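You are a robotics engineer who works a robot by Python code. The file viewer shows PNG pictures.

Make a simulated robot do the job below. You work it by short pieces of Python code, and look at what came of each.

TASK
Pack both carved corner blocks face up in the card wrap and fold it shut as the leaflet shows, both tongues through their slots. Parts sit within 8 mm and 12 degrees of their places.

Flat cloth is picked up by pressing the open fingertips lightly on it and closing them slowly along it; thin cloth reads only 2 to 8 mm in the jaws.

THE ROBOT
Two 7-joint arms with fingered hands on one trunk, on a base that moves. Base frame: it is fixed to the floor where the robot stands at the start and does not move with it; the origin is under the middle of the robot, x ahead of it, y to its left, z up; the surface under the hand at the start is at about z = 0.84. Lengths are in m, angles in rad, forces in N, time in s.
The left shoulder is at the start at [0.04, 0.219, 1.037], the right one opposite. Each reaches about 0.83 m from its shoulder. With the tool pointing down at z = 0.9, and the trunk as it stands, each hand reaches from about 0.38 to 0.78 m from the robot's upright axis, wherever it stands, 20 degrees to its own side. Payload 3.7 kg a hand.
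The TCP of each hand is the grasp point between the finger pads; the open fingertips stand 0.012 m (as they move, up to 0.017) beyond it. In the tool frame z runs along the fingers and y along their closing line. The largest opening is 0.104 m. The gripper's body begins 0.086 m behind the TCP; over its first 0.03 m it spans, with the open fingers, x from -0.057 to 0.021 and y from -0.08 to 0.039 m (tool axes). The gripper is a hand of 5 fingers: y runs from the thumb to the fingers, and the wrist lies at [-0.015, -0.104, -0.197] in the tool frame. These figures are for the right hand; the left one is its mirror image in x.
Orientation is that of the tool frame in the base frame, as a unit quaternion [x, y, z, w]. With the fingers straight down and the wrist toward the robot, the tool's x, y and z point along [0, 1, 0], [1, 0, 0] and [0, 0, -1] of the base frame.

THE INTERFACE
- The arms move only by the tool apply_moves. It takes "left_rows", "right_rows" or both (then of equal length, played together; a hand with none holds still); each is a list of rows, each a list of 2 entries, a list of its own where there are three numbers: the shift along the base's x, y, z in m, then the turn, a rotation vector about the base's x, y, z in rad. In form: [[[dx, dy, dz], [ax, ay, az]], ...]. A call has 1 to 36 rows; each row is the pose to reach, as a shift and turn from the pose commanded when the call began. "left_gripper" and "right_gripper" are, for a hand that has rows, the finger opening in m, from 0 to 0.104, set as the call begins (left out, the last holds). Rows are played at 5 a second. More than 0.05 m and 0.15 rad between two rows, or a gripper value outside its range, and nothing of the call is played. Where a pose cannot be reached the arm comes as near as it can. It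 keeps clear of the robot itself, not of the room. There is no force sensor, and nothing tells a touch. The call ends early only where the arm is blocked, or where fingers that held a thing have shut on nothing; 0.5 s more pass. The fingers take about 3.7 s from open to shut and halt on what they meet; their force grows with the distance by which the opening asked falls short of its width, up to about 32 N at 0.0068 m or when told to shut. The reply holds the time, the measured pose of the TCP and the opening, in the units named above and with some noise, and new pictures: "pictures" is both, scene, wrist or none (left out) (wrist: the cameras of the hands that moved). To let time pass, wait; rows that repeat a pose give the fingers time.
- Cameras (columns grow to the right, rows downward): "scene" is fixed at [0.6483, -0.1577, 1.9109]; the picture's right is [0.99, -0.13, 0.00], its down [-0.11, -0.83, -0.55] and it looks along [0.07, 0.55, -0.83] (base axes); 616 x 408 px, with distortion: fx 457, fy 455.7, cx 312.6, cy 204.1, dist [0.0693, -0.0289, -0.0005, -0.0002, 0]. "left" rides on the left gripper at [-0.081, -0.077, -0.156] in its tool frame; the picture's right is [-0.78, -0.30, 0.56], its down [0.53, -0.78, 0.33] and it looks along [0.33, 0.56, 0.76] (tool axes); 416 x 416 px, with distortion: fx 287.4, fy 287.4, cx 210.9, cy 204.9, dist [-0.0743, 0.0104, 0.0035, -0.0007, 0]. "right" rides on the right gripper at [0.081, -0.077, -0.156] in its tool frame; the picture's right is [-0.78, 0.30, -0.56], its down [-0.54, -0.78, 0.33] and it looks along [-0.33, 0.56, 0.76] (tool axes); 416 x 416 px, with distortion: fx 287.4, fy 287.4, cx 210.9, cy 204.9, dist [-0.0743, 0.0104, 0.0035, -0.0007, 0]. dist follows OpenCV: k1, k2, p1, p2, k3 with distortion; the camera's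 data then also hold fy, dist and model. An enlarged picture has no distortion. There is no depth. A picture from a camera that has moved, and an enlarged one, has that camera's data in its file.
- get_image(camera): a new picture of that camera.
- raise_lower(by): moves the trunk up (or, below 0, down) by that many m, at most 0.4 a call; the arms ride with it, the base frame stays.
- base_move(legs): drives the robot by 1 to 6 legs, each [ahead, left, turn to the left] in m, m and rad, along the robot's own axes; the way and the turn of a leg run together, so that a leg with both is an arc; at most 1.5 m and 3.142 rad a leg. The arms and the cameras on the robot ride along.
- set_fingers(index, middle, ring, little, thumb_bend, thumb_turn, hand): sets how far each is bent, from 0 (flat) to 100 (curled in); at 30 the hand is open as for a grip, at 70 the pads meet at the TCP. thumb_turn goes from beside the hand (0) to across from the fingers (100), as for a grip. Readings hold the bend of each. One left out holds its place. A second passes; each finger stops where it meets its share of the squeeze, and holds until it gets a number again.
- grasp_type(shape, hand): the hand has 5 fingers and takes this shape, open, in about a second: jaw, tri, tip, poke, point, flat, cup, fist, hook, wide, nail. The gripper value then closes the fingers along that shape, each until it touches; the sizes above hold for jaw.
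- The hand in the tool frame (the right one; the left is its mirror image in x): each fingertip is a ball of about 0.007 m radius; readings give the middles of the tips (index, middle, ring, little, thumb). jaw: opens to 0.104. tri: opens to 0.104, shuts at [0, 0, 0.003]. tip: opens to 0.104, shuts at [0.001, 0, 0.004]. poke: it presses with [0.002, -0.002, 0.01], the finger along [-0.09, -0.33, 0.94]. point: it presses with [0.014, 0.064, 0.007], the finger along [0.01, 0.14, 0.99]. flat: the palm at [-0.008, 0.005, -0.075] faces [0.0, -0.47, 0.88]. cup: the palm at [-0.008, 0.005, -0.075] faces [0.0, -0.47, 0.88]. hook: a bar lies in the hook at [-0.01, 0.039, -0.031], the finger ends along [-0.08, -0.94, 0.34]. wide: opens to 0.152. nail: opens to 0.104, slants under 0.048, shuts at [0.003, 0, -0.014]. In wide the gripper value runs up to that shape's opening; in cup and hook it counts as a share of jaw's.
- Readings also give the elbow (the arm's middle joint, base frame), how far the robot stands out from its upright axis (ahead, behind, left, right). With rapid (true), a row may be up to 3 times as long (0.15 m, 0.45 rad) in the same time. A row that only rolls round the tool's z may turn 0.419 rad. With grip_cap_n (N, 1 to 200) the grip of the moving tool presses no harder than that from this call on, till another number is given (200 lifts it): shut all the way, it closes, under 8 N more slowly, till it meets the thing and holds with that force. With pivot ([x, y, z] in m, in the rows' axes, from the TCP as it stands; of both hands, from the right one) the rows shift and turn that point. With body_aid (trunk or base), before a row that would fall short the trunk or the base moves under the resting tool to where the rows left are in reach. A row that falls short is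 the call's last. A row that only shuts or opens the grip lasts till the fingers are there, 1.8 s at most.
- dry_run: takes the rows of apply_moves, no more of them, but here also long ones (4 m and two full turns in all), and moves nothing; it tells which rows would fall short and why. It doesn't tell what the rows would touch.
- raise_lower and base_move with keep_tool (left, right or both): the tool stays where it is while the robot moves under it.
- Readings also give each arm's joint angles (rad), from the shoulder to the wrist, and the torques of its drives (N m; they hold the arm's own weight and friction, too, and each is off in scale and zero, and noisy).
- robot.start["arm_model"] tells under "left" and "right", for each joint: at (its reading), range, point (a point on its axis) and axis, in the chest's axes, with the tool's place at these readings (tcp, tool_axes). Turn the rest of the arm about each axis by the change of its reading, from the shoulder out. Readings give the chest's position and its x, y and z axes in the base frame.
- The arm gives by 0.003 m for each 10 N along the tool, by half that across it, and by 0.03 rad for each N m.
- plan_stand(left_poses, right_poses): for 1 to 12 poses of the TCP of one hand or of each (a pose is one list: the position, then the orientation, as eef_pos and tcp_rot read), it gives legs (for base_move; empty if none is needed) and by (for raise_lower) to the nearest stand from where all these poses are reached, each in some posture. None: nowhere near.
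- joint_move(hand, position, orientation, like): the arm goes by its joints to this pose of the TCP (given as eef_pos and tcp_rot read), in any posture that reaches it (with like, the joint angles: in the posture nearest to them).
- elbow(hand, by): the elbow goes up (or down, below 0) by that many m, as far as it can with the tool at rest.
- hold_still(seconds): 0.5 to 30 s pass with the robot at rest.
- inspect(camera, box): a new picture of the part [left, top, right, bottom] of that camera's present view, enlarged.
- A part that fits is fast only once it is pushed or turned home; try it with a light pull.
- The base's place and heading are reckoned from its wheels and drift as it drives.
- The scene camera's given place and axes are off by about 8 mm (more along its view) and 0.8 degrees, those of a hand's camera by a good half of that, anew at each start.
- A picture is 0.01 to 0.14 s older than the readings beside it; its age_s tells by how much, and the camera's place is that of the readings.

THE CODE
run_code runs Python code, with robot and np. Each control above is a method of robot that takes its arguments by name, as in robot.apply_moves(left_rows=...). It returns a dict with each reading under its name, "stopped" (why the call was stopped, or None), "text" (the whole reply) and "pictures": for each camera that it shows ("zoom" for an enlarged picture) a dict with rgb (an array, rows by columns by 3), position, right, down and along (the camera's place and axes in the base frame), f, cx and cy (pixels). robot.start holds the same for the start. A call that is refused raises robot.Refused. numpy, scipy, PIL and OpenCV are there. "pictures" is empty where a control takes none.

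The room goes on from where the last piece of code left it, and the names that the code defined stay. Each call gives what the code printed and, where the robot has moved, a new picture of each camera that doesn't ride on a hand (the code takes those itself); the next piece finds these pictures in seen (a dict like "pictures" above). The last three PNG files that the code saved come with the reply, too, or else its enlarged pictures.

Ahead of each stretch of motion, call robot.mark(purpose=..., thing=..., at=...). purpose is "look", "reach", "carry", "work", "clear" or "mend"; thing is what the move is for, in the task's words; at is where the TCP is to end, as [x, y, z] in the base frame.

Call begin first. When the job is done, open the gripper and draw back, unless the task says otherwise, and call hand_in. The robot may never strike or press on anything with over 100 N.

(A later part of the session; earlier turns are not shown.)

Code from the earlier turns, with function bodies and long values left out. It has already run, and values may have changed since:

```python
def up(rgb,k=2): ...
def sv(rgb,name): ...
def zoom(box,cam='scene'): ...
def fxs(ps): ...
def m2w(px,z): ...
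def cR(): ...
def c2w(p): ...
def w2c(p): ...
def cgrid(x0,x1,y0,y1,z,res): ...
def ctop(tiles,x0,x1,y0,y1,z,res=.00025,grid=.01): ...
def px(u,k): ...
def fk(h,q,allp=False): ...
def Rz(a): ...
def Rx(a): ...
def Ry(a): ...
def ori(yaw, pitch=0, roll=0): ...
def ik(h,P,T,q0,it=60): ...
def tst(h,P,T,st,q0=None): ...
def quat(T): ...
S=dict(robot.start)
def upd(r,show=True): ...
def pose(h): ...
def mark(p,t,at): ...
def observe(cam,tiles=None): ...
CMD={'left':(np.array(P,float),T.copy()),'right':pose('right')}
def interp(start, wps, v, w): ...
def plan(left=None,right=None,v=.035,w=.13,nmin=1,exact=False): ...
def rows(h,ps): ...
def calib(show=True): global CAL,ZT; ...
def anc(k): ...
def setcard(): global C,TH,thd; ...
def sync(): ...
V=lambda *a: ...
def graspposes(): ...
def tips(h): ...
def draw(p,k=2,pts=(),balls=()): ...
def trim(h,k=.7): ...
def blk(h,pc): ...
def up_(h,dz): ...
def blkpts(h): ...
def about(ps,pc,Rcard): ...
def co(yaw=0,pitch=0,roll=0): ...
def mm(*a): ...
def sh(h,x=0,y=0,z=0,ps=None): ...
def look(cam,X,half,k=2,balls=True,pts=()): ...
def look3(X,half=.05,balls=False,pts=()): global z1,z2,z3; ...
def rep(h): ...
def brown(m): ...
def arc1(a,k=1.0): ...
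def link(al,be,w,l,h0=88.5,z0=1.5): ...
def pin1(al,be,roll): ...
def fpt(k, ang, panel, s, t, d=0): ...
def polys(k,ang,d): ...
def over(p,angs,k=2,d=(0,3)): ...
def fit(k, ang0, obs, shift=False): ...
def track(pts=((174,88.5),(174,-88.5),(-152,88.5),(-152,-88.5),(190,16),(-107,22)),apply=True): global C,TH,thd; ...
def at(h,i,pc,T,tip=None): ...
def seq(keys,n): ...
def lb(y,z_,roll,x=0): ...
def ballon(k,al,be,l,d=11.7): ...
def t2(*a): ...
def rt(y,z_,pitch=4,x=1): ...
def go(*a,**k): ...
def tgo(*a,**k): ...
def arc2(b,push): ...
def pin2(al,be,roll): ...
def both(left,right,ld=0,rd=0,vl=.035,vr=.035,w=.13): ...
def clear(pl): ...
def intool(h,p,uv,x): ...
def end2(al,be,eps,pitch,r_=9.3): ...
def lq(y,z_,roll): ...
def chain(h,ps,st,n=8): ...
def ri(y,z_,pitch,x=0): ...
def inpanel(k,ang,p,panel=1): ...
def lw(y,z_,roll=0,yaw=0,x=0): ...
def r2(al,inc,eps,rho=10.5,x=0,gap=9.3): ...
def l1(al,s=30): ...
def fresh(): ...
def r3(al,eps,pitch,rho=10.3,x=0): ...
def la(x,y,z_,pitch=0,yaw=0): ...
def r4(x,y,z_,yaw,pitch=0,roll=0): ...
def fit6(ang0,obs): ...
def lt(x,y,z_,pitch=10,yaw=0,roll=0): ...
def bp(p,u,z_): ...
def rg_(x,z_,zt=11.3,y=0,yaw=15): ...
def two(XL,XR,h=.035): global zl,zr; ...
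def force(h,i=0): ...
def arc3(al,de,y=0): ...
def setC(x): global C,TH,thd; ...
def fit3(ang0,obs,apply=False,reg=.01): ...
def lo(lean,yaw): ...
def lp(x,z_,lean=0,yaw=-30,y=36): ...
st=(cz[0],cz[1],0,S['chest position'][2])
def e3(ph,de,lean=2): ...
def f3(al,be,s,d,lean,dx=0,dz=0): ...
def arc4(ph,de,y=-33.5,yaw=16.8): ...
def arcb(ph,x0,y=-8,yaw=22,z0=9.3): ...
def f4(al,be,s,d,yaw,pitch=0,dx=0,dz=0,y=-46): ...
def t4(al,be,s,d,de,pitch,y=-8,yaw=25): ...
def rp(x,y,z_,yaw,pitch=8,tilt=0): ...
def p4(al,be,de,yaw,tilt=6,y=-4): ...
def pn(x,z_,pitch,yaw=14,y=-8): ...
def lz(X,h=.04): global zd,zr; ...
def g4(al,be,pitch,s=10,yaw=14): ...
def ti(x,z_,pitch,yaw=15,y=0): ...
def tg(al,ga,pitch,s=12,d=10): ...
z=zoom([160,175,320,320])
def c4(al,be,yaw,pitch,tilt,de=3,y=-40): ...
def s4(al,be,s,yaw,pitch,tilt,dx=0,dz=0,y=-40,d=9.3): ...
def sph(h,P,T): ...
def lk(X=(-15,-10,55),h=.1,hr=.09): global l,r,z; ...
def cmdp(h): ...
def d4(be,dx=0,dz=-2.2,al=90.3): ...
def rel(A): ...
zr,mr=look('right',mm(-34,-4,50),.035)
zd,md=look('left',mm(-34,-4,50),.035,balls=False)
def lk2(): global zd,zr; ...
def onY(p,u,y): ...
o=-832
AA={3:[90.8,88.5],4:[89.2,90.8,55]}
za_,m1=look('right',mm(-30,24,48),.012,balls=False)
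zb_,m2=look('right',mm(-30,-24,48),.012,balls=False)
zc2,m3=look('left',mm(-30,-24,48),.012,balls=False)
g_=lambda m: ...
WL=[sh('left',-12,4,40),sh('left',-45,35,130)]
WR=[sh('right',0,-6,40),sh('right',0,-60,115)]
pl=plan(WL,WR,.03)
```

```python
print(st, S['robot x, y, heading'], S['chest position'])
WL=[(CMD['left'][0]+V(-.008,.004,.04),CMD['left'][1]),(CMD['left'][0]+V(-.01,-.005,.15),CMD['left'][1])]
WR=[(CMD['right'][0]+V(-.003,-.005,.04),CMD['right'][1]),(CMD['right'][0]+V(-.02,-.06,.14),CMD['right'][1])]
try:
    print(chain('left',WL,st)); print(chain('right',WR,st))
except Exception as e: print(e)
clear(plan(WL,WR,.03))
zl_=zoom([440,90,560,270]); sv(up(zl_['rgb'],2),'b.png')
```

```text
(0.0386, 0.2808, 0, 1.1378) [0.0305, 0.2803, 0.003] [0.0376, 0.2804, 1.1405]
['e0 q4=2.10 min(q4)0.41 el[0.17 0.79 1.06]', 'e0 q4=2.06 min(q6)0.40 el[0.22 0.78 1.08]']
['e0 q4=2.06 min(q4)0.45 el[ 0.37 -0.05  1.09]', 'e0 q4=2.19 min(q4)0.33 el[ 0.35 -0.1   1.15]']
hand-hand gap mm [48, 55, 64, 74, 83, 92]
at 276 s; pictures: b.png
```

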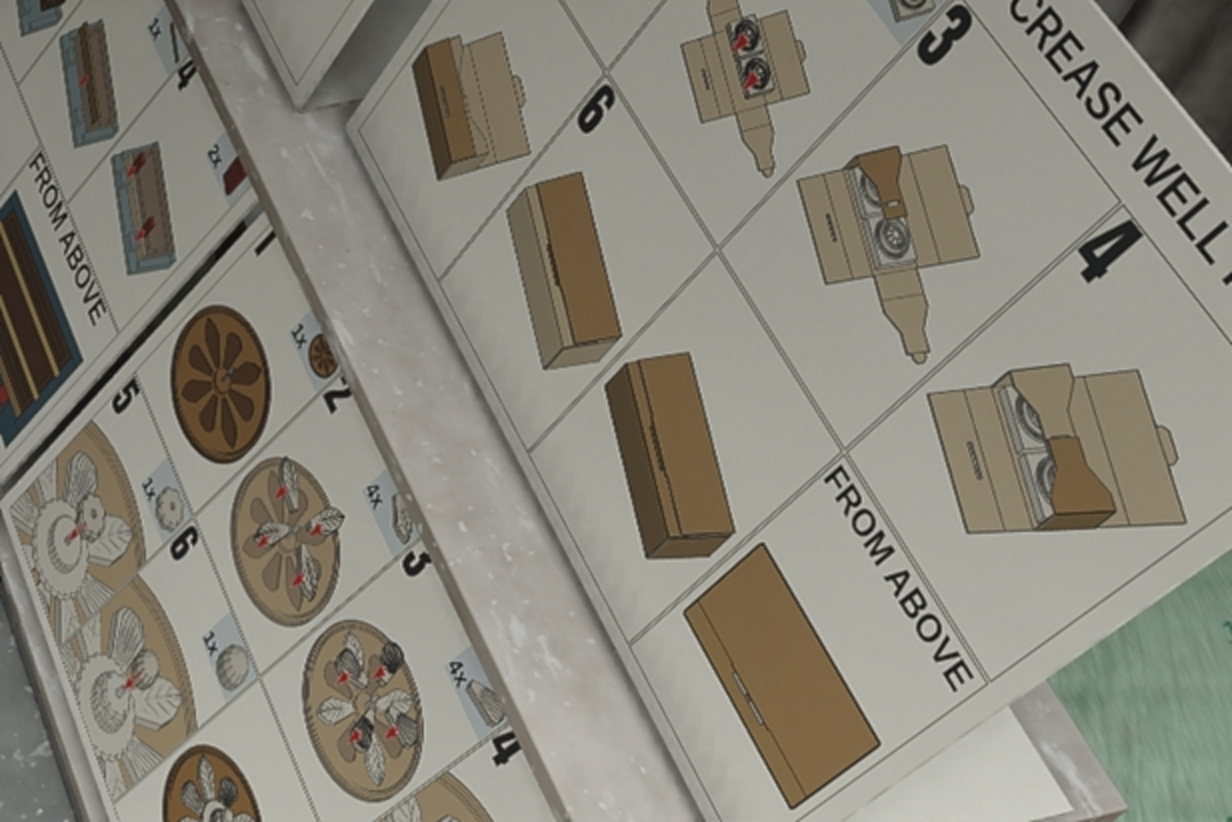

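```python
WL=[(CMD['left'][0]+V(-.008,.004,.04),CMD['left'][1]),(CMD['left'][0]+V(-.015,.01,.15),CMD['left'][1])]
WR=[(CMD['right'][0]+V(-.003,-.005,.04),CMD['right'][1]),(CMD['right'][0]+V(-.02,-.07,.14),CMD['right'][1])]
print(chain('left',WL,st))
mark('clear','card wrap',WR[-1][0])
ok=tgo(left=WL,right=WR,v=.03,lg=.104,rg=.104)
if ok:
    for h in('left','right'):
        print(h,S[h+'_shape'],S[h+'_bend'],S[h+'_width'],S[h+'_elbow'])
```

```text
['e0 q4=2.10 min(q4)0.41 el[0.17 0.79 1.06]', 'e0 q4=2.06 min(q6)0.41 el[0.21 0.78 1.08]']
left point [29.0, 100.0, 100.0, 100.0, 98.0, 87.0] 0.0 [0.2033, 0.7856, 1.0774]
right point [29.0, 100.0, 100.0, 100.0, 98.0, 87.0] 0.096 [0.3418, -0.1125, 1.1566]
at 279 s; pictures: scene
```

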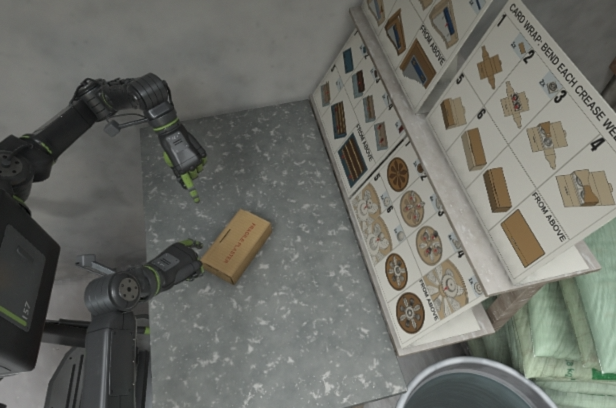

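```python
for h in('left','right'):
    upd(robot.grasp_type(shape='jaw',hand=h),False); print(h,S[h+'_shape'],S[h+'_bend'],S[h+'_width'])
lk((0,0,35),.12,.12)
lz_=lambda:None
zr,mr=look('right',mm(-31,0,48),.04,balls=False); zd,md=look('left',mm(-31,0,48),.04,balls=False)
sv(np.hstack([over(zd,AA,d=(3,)),over(zr,AA,d=(3,))]),'b.png')
sv(over(z,AA,d=(3,)),'c.png')
```

```text
left jaw [31.0, 33.0, 35.0, 39.0, 32.0, 97.0] 0.0958
right jaw [30.0, 33.0, 36.0, 40.0, 34.0, 97.0] 0.0968
at 281 s; pictures: scene, a.png, b.png, c.png
```

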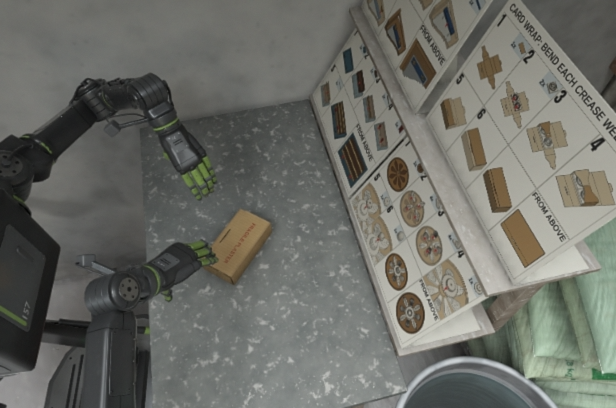

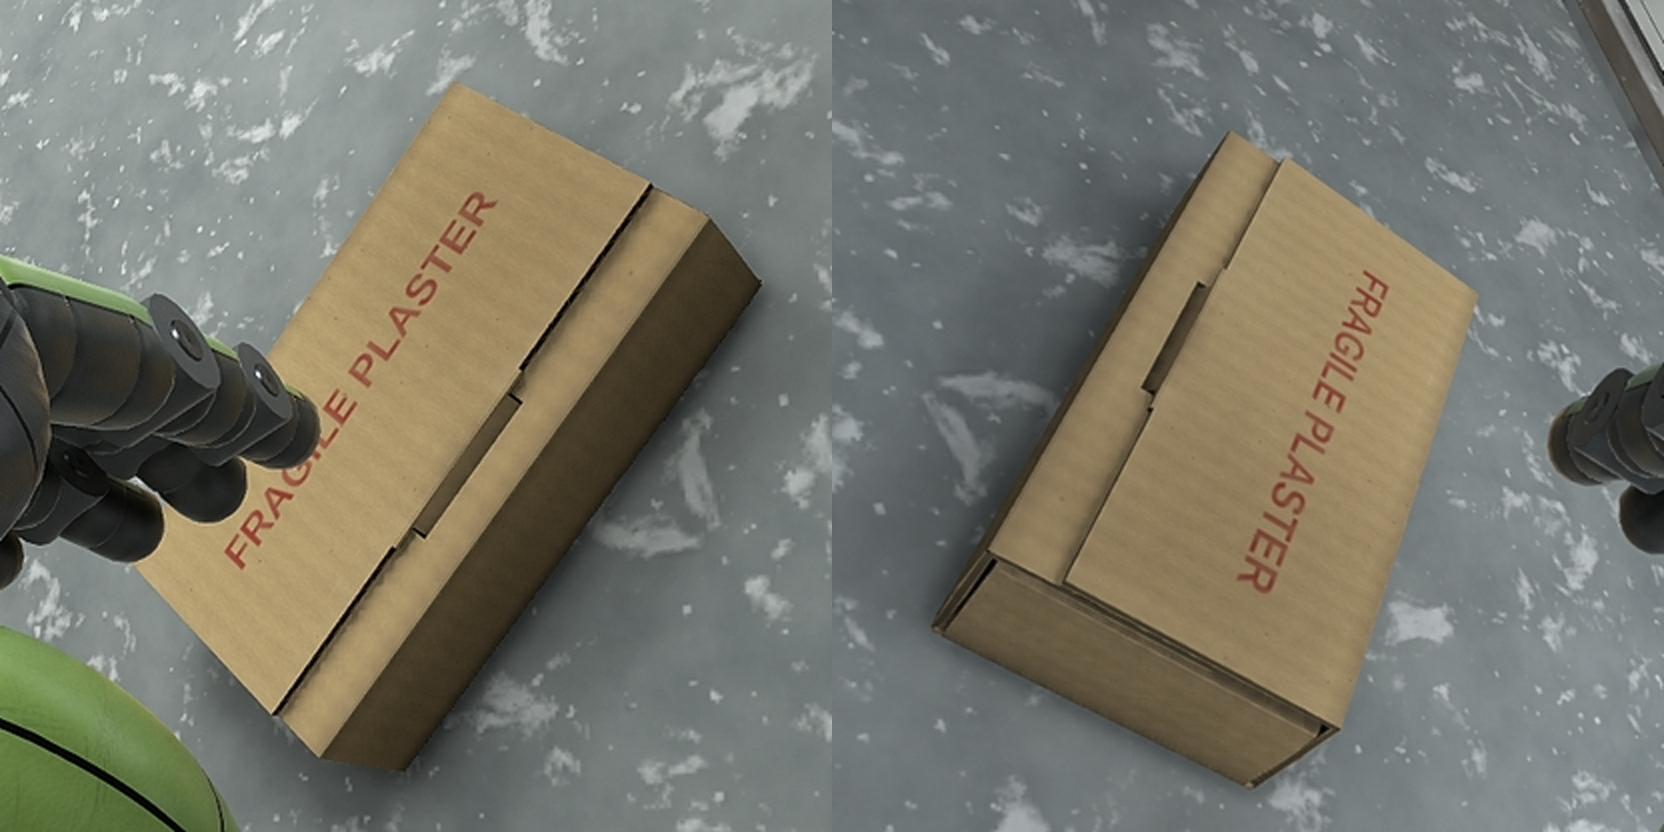

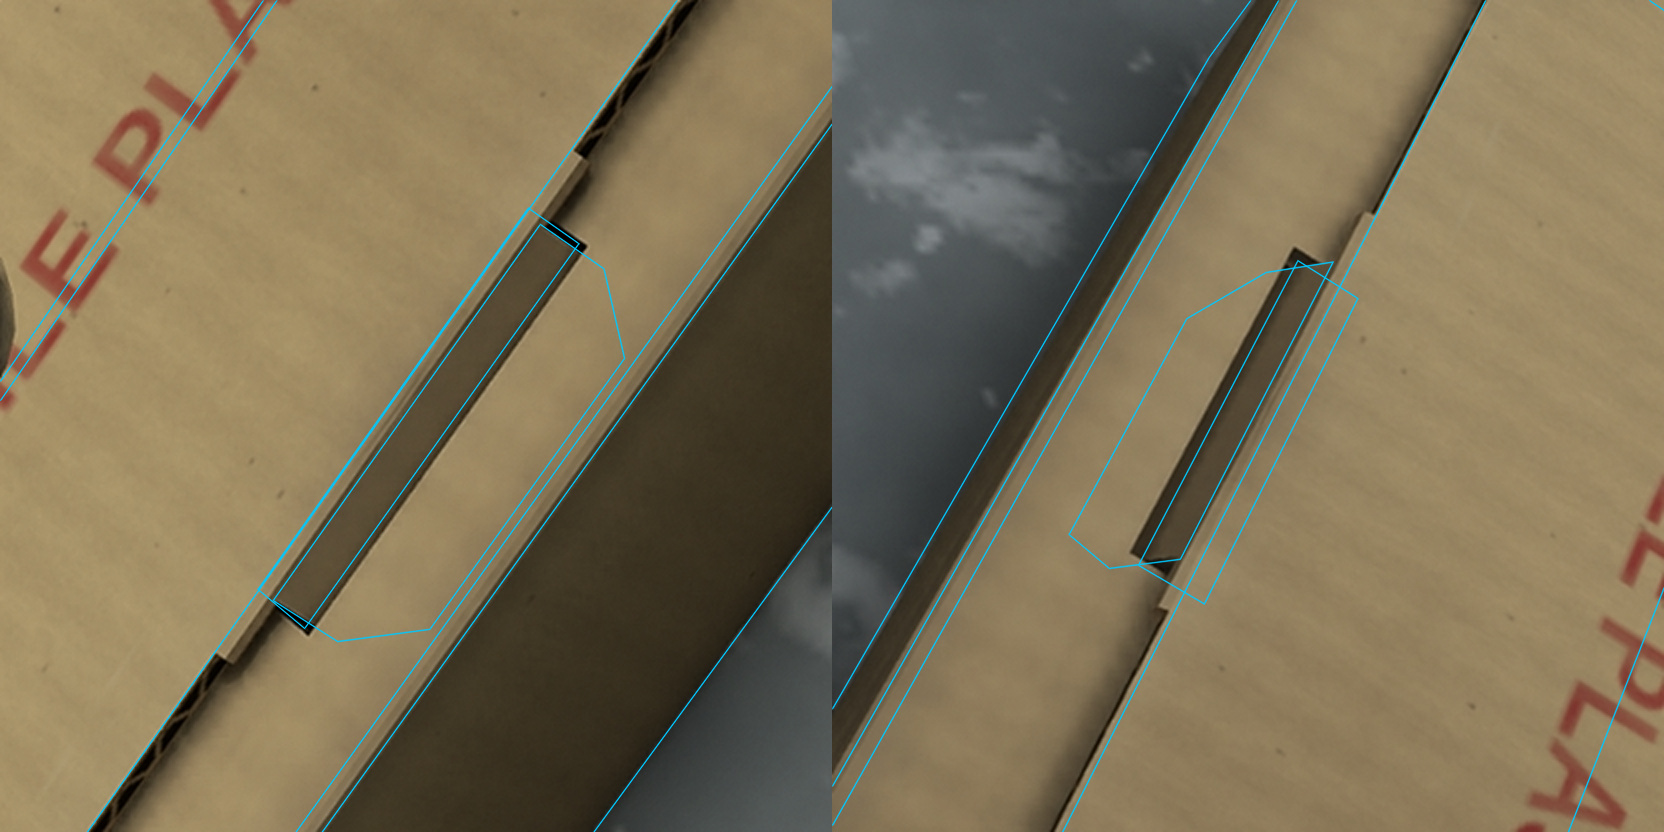

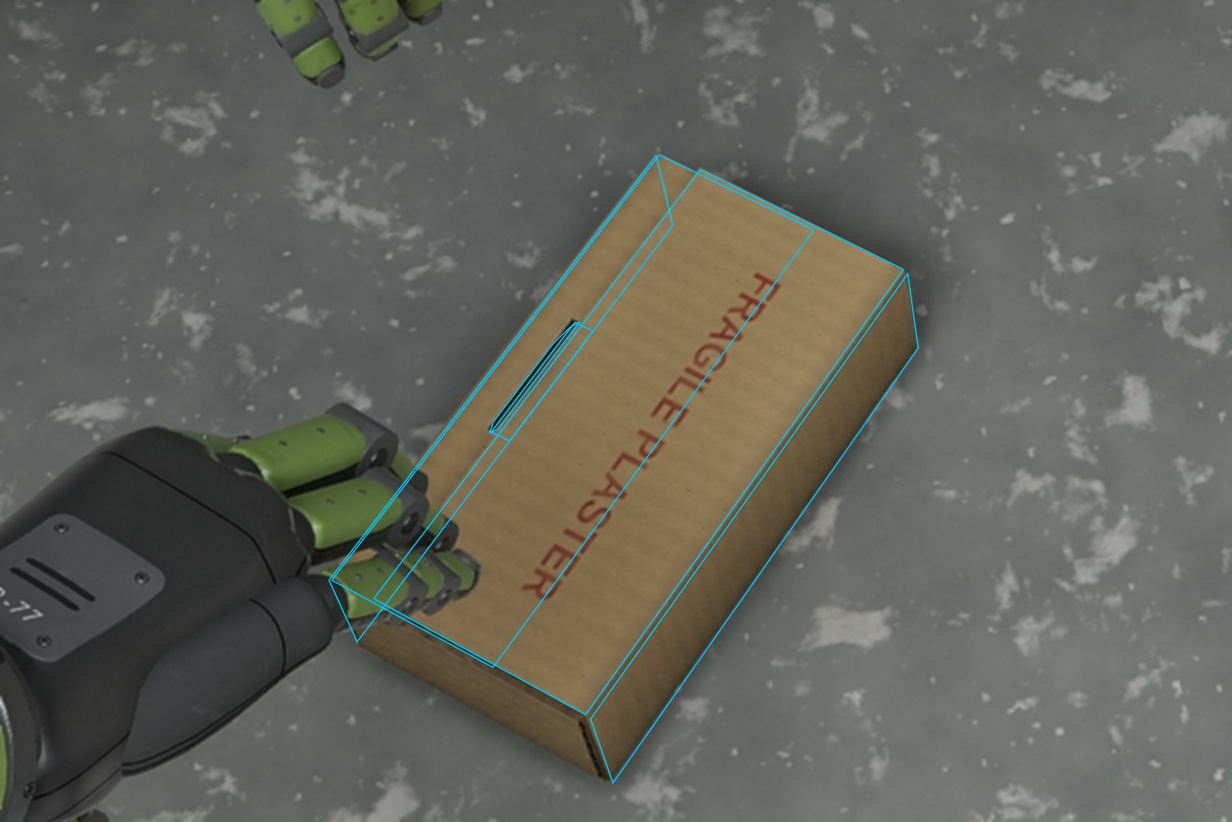

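Request:
hand_in()

```text
Handed in.
```

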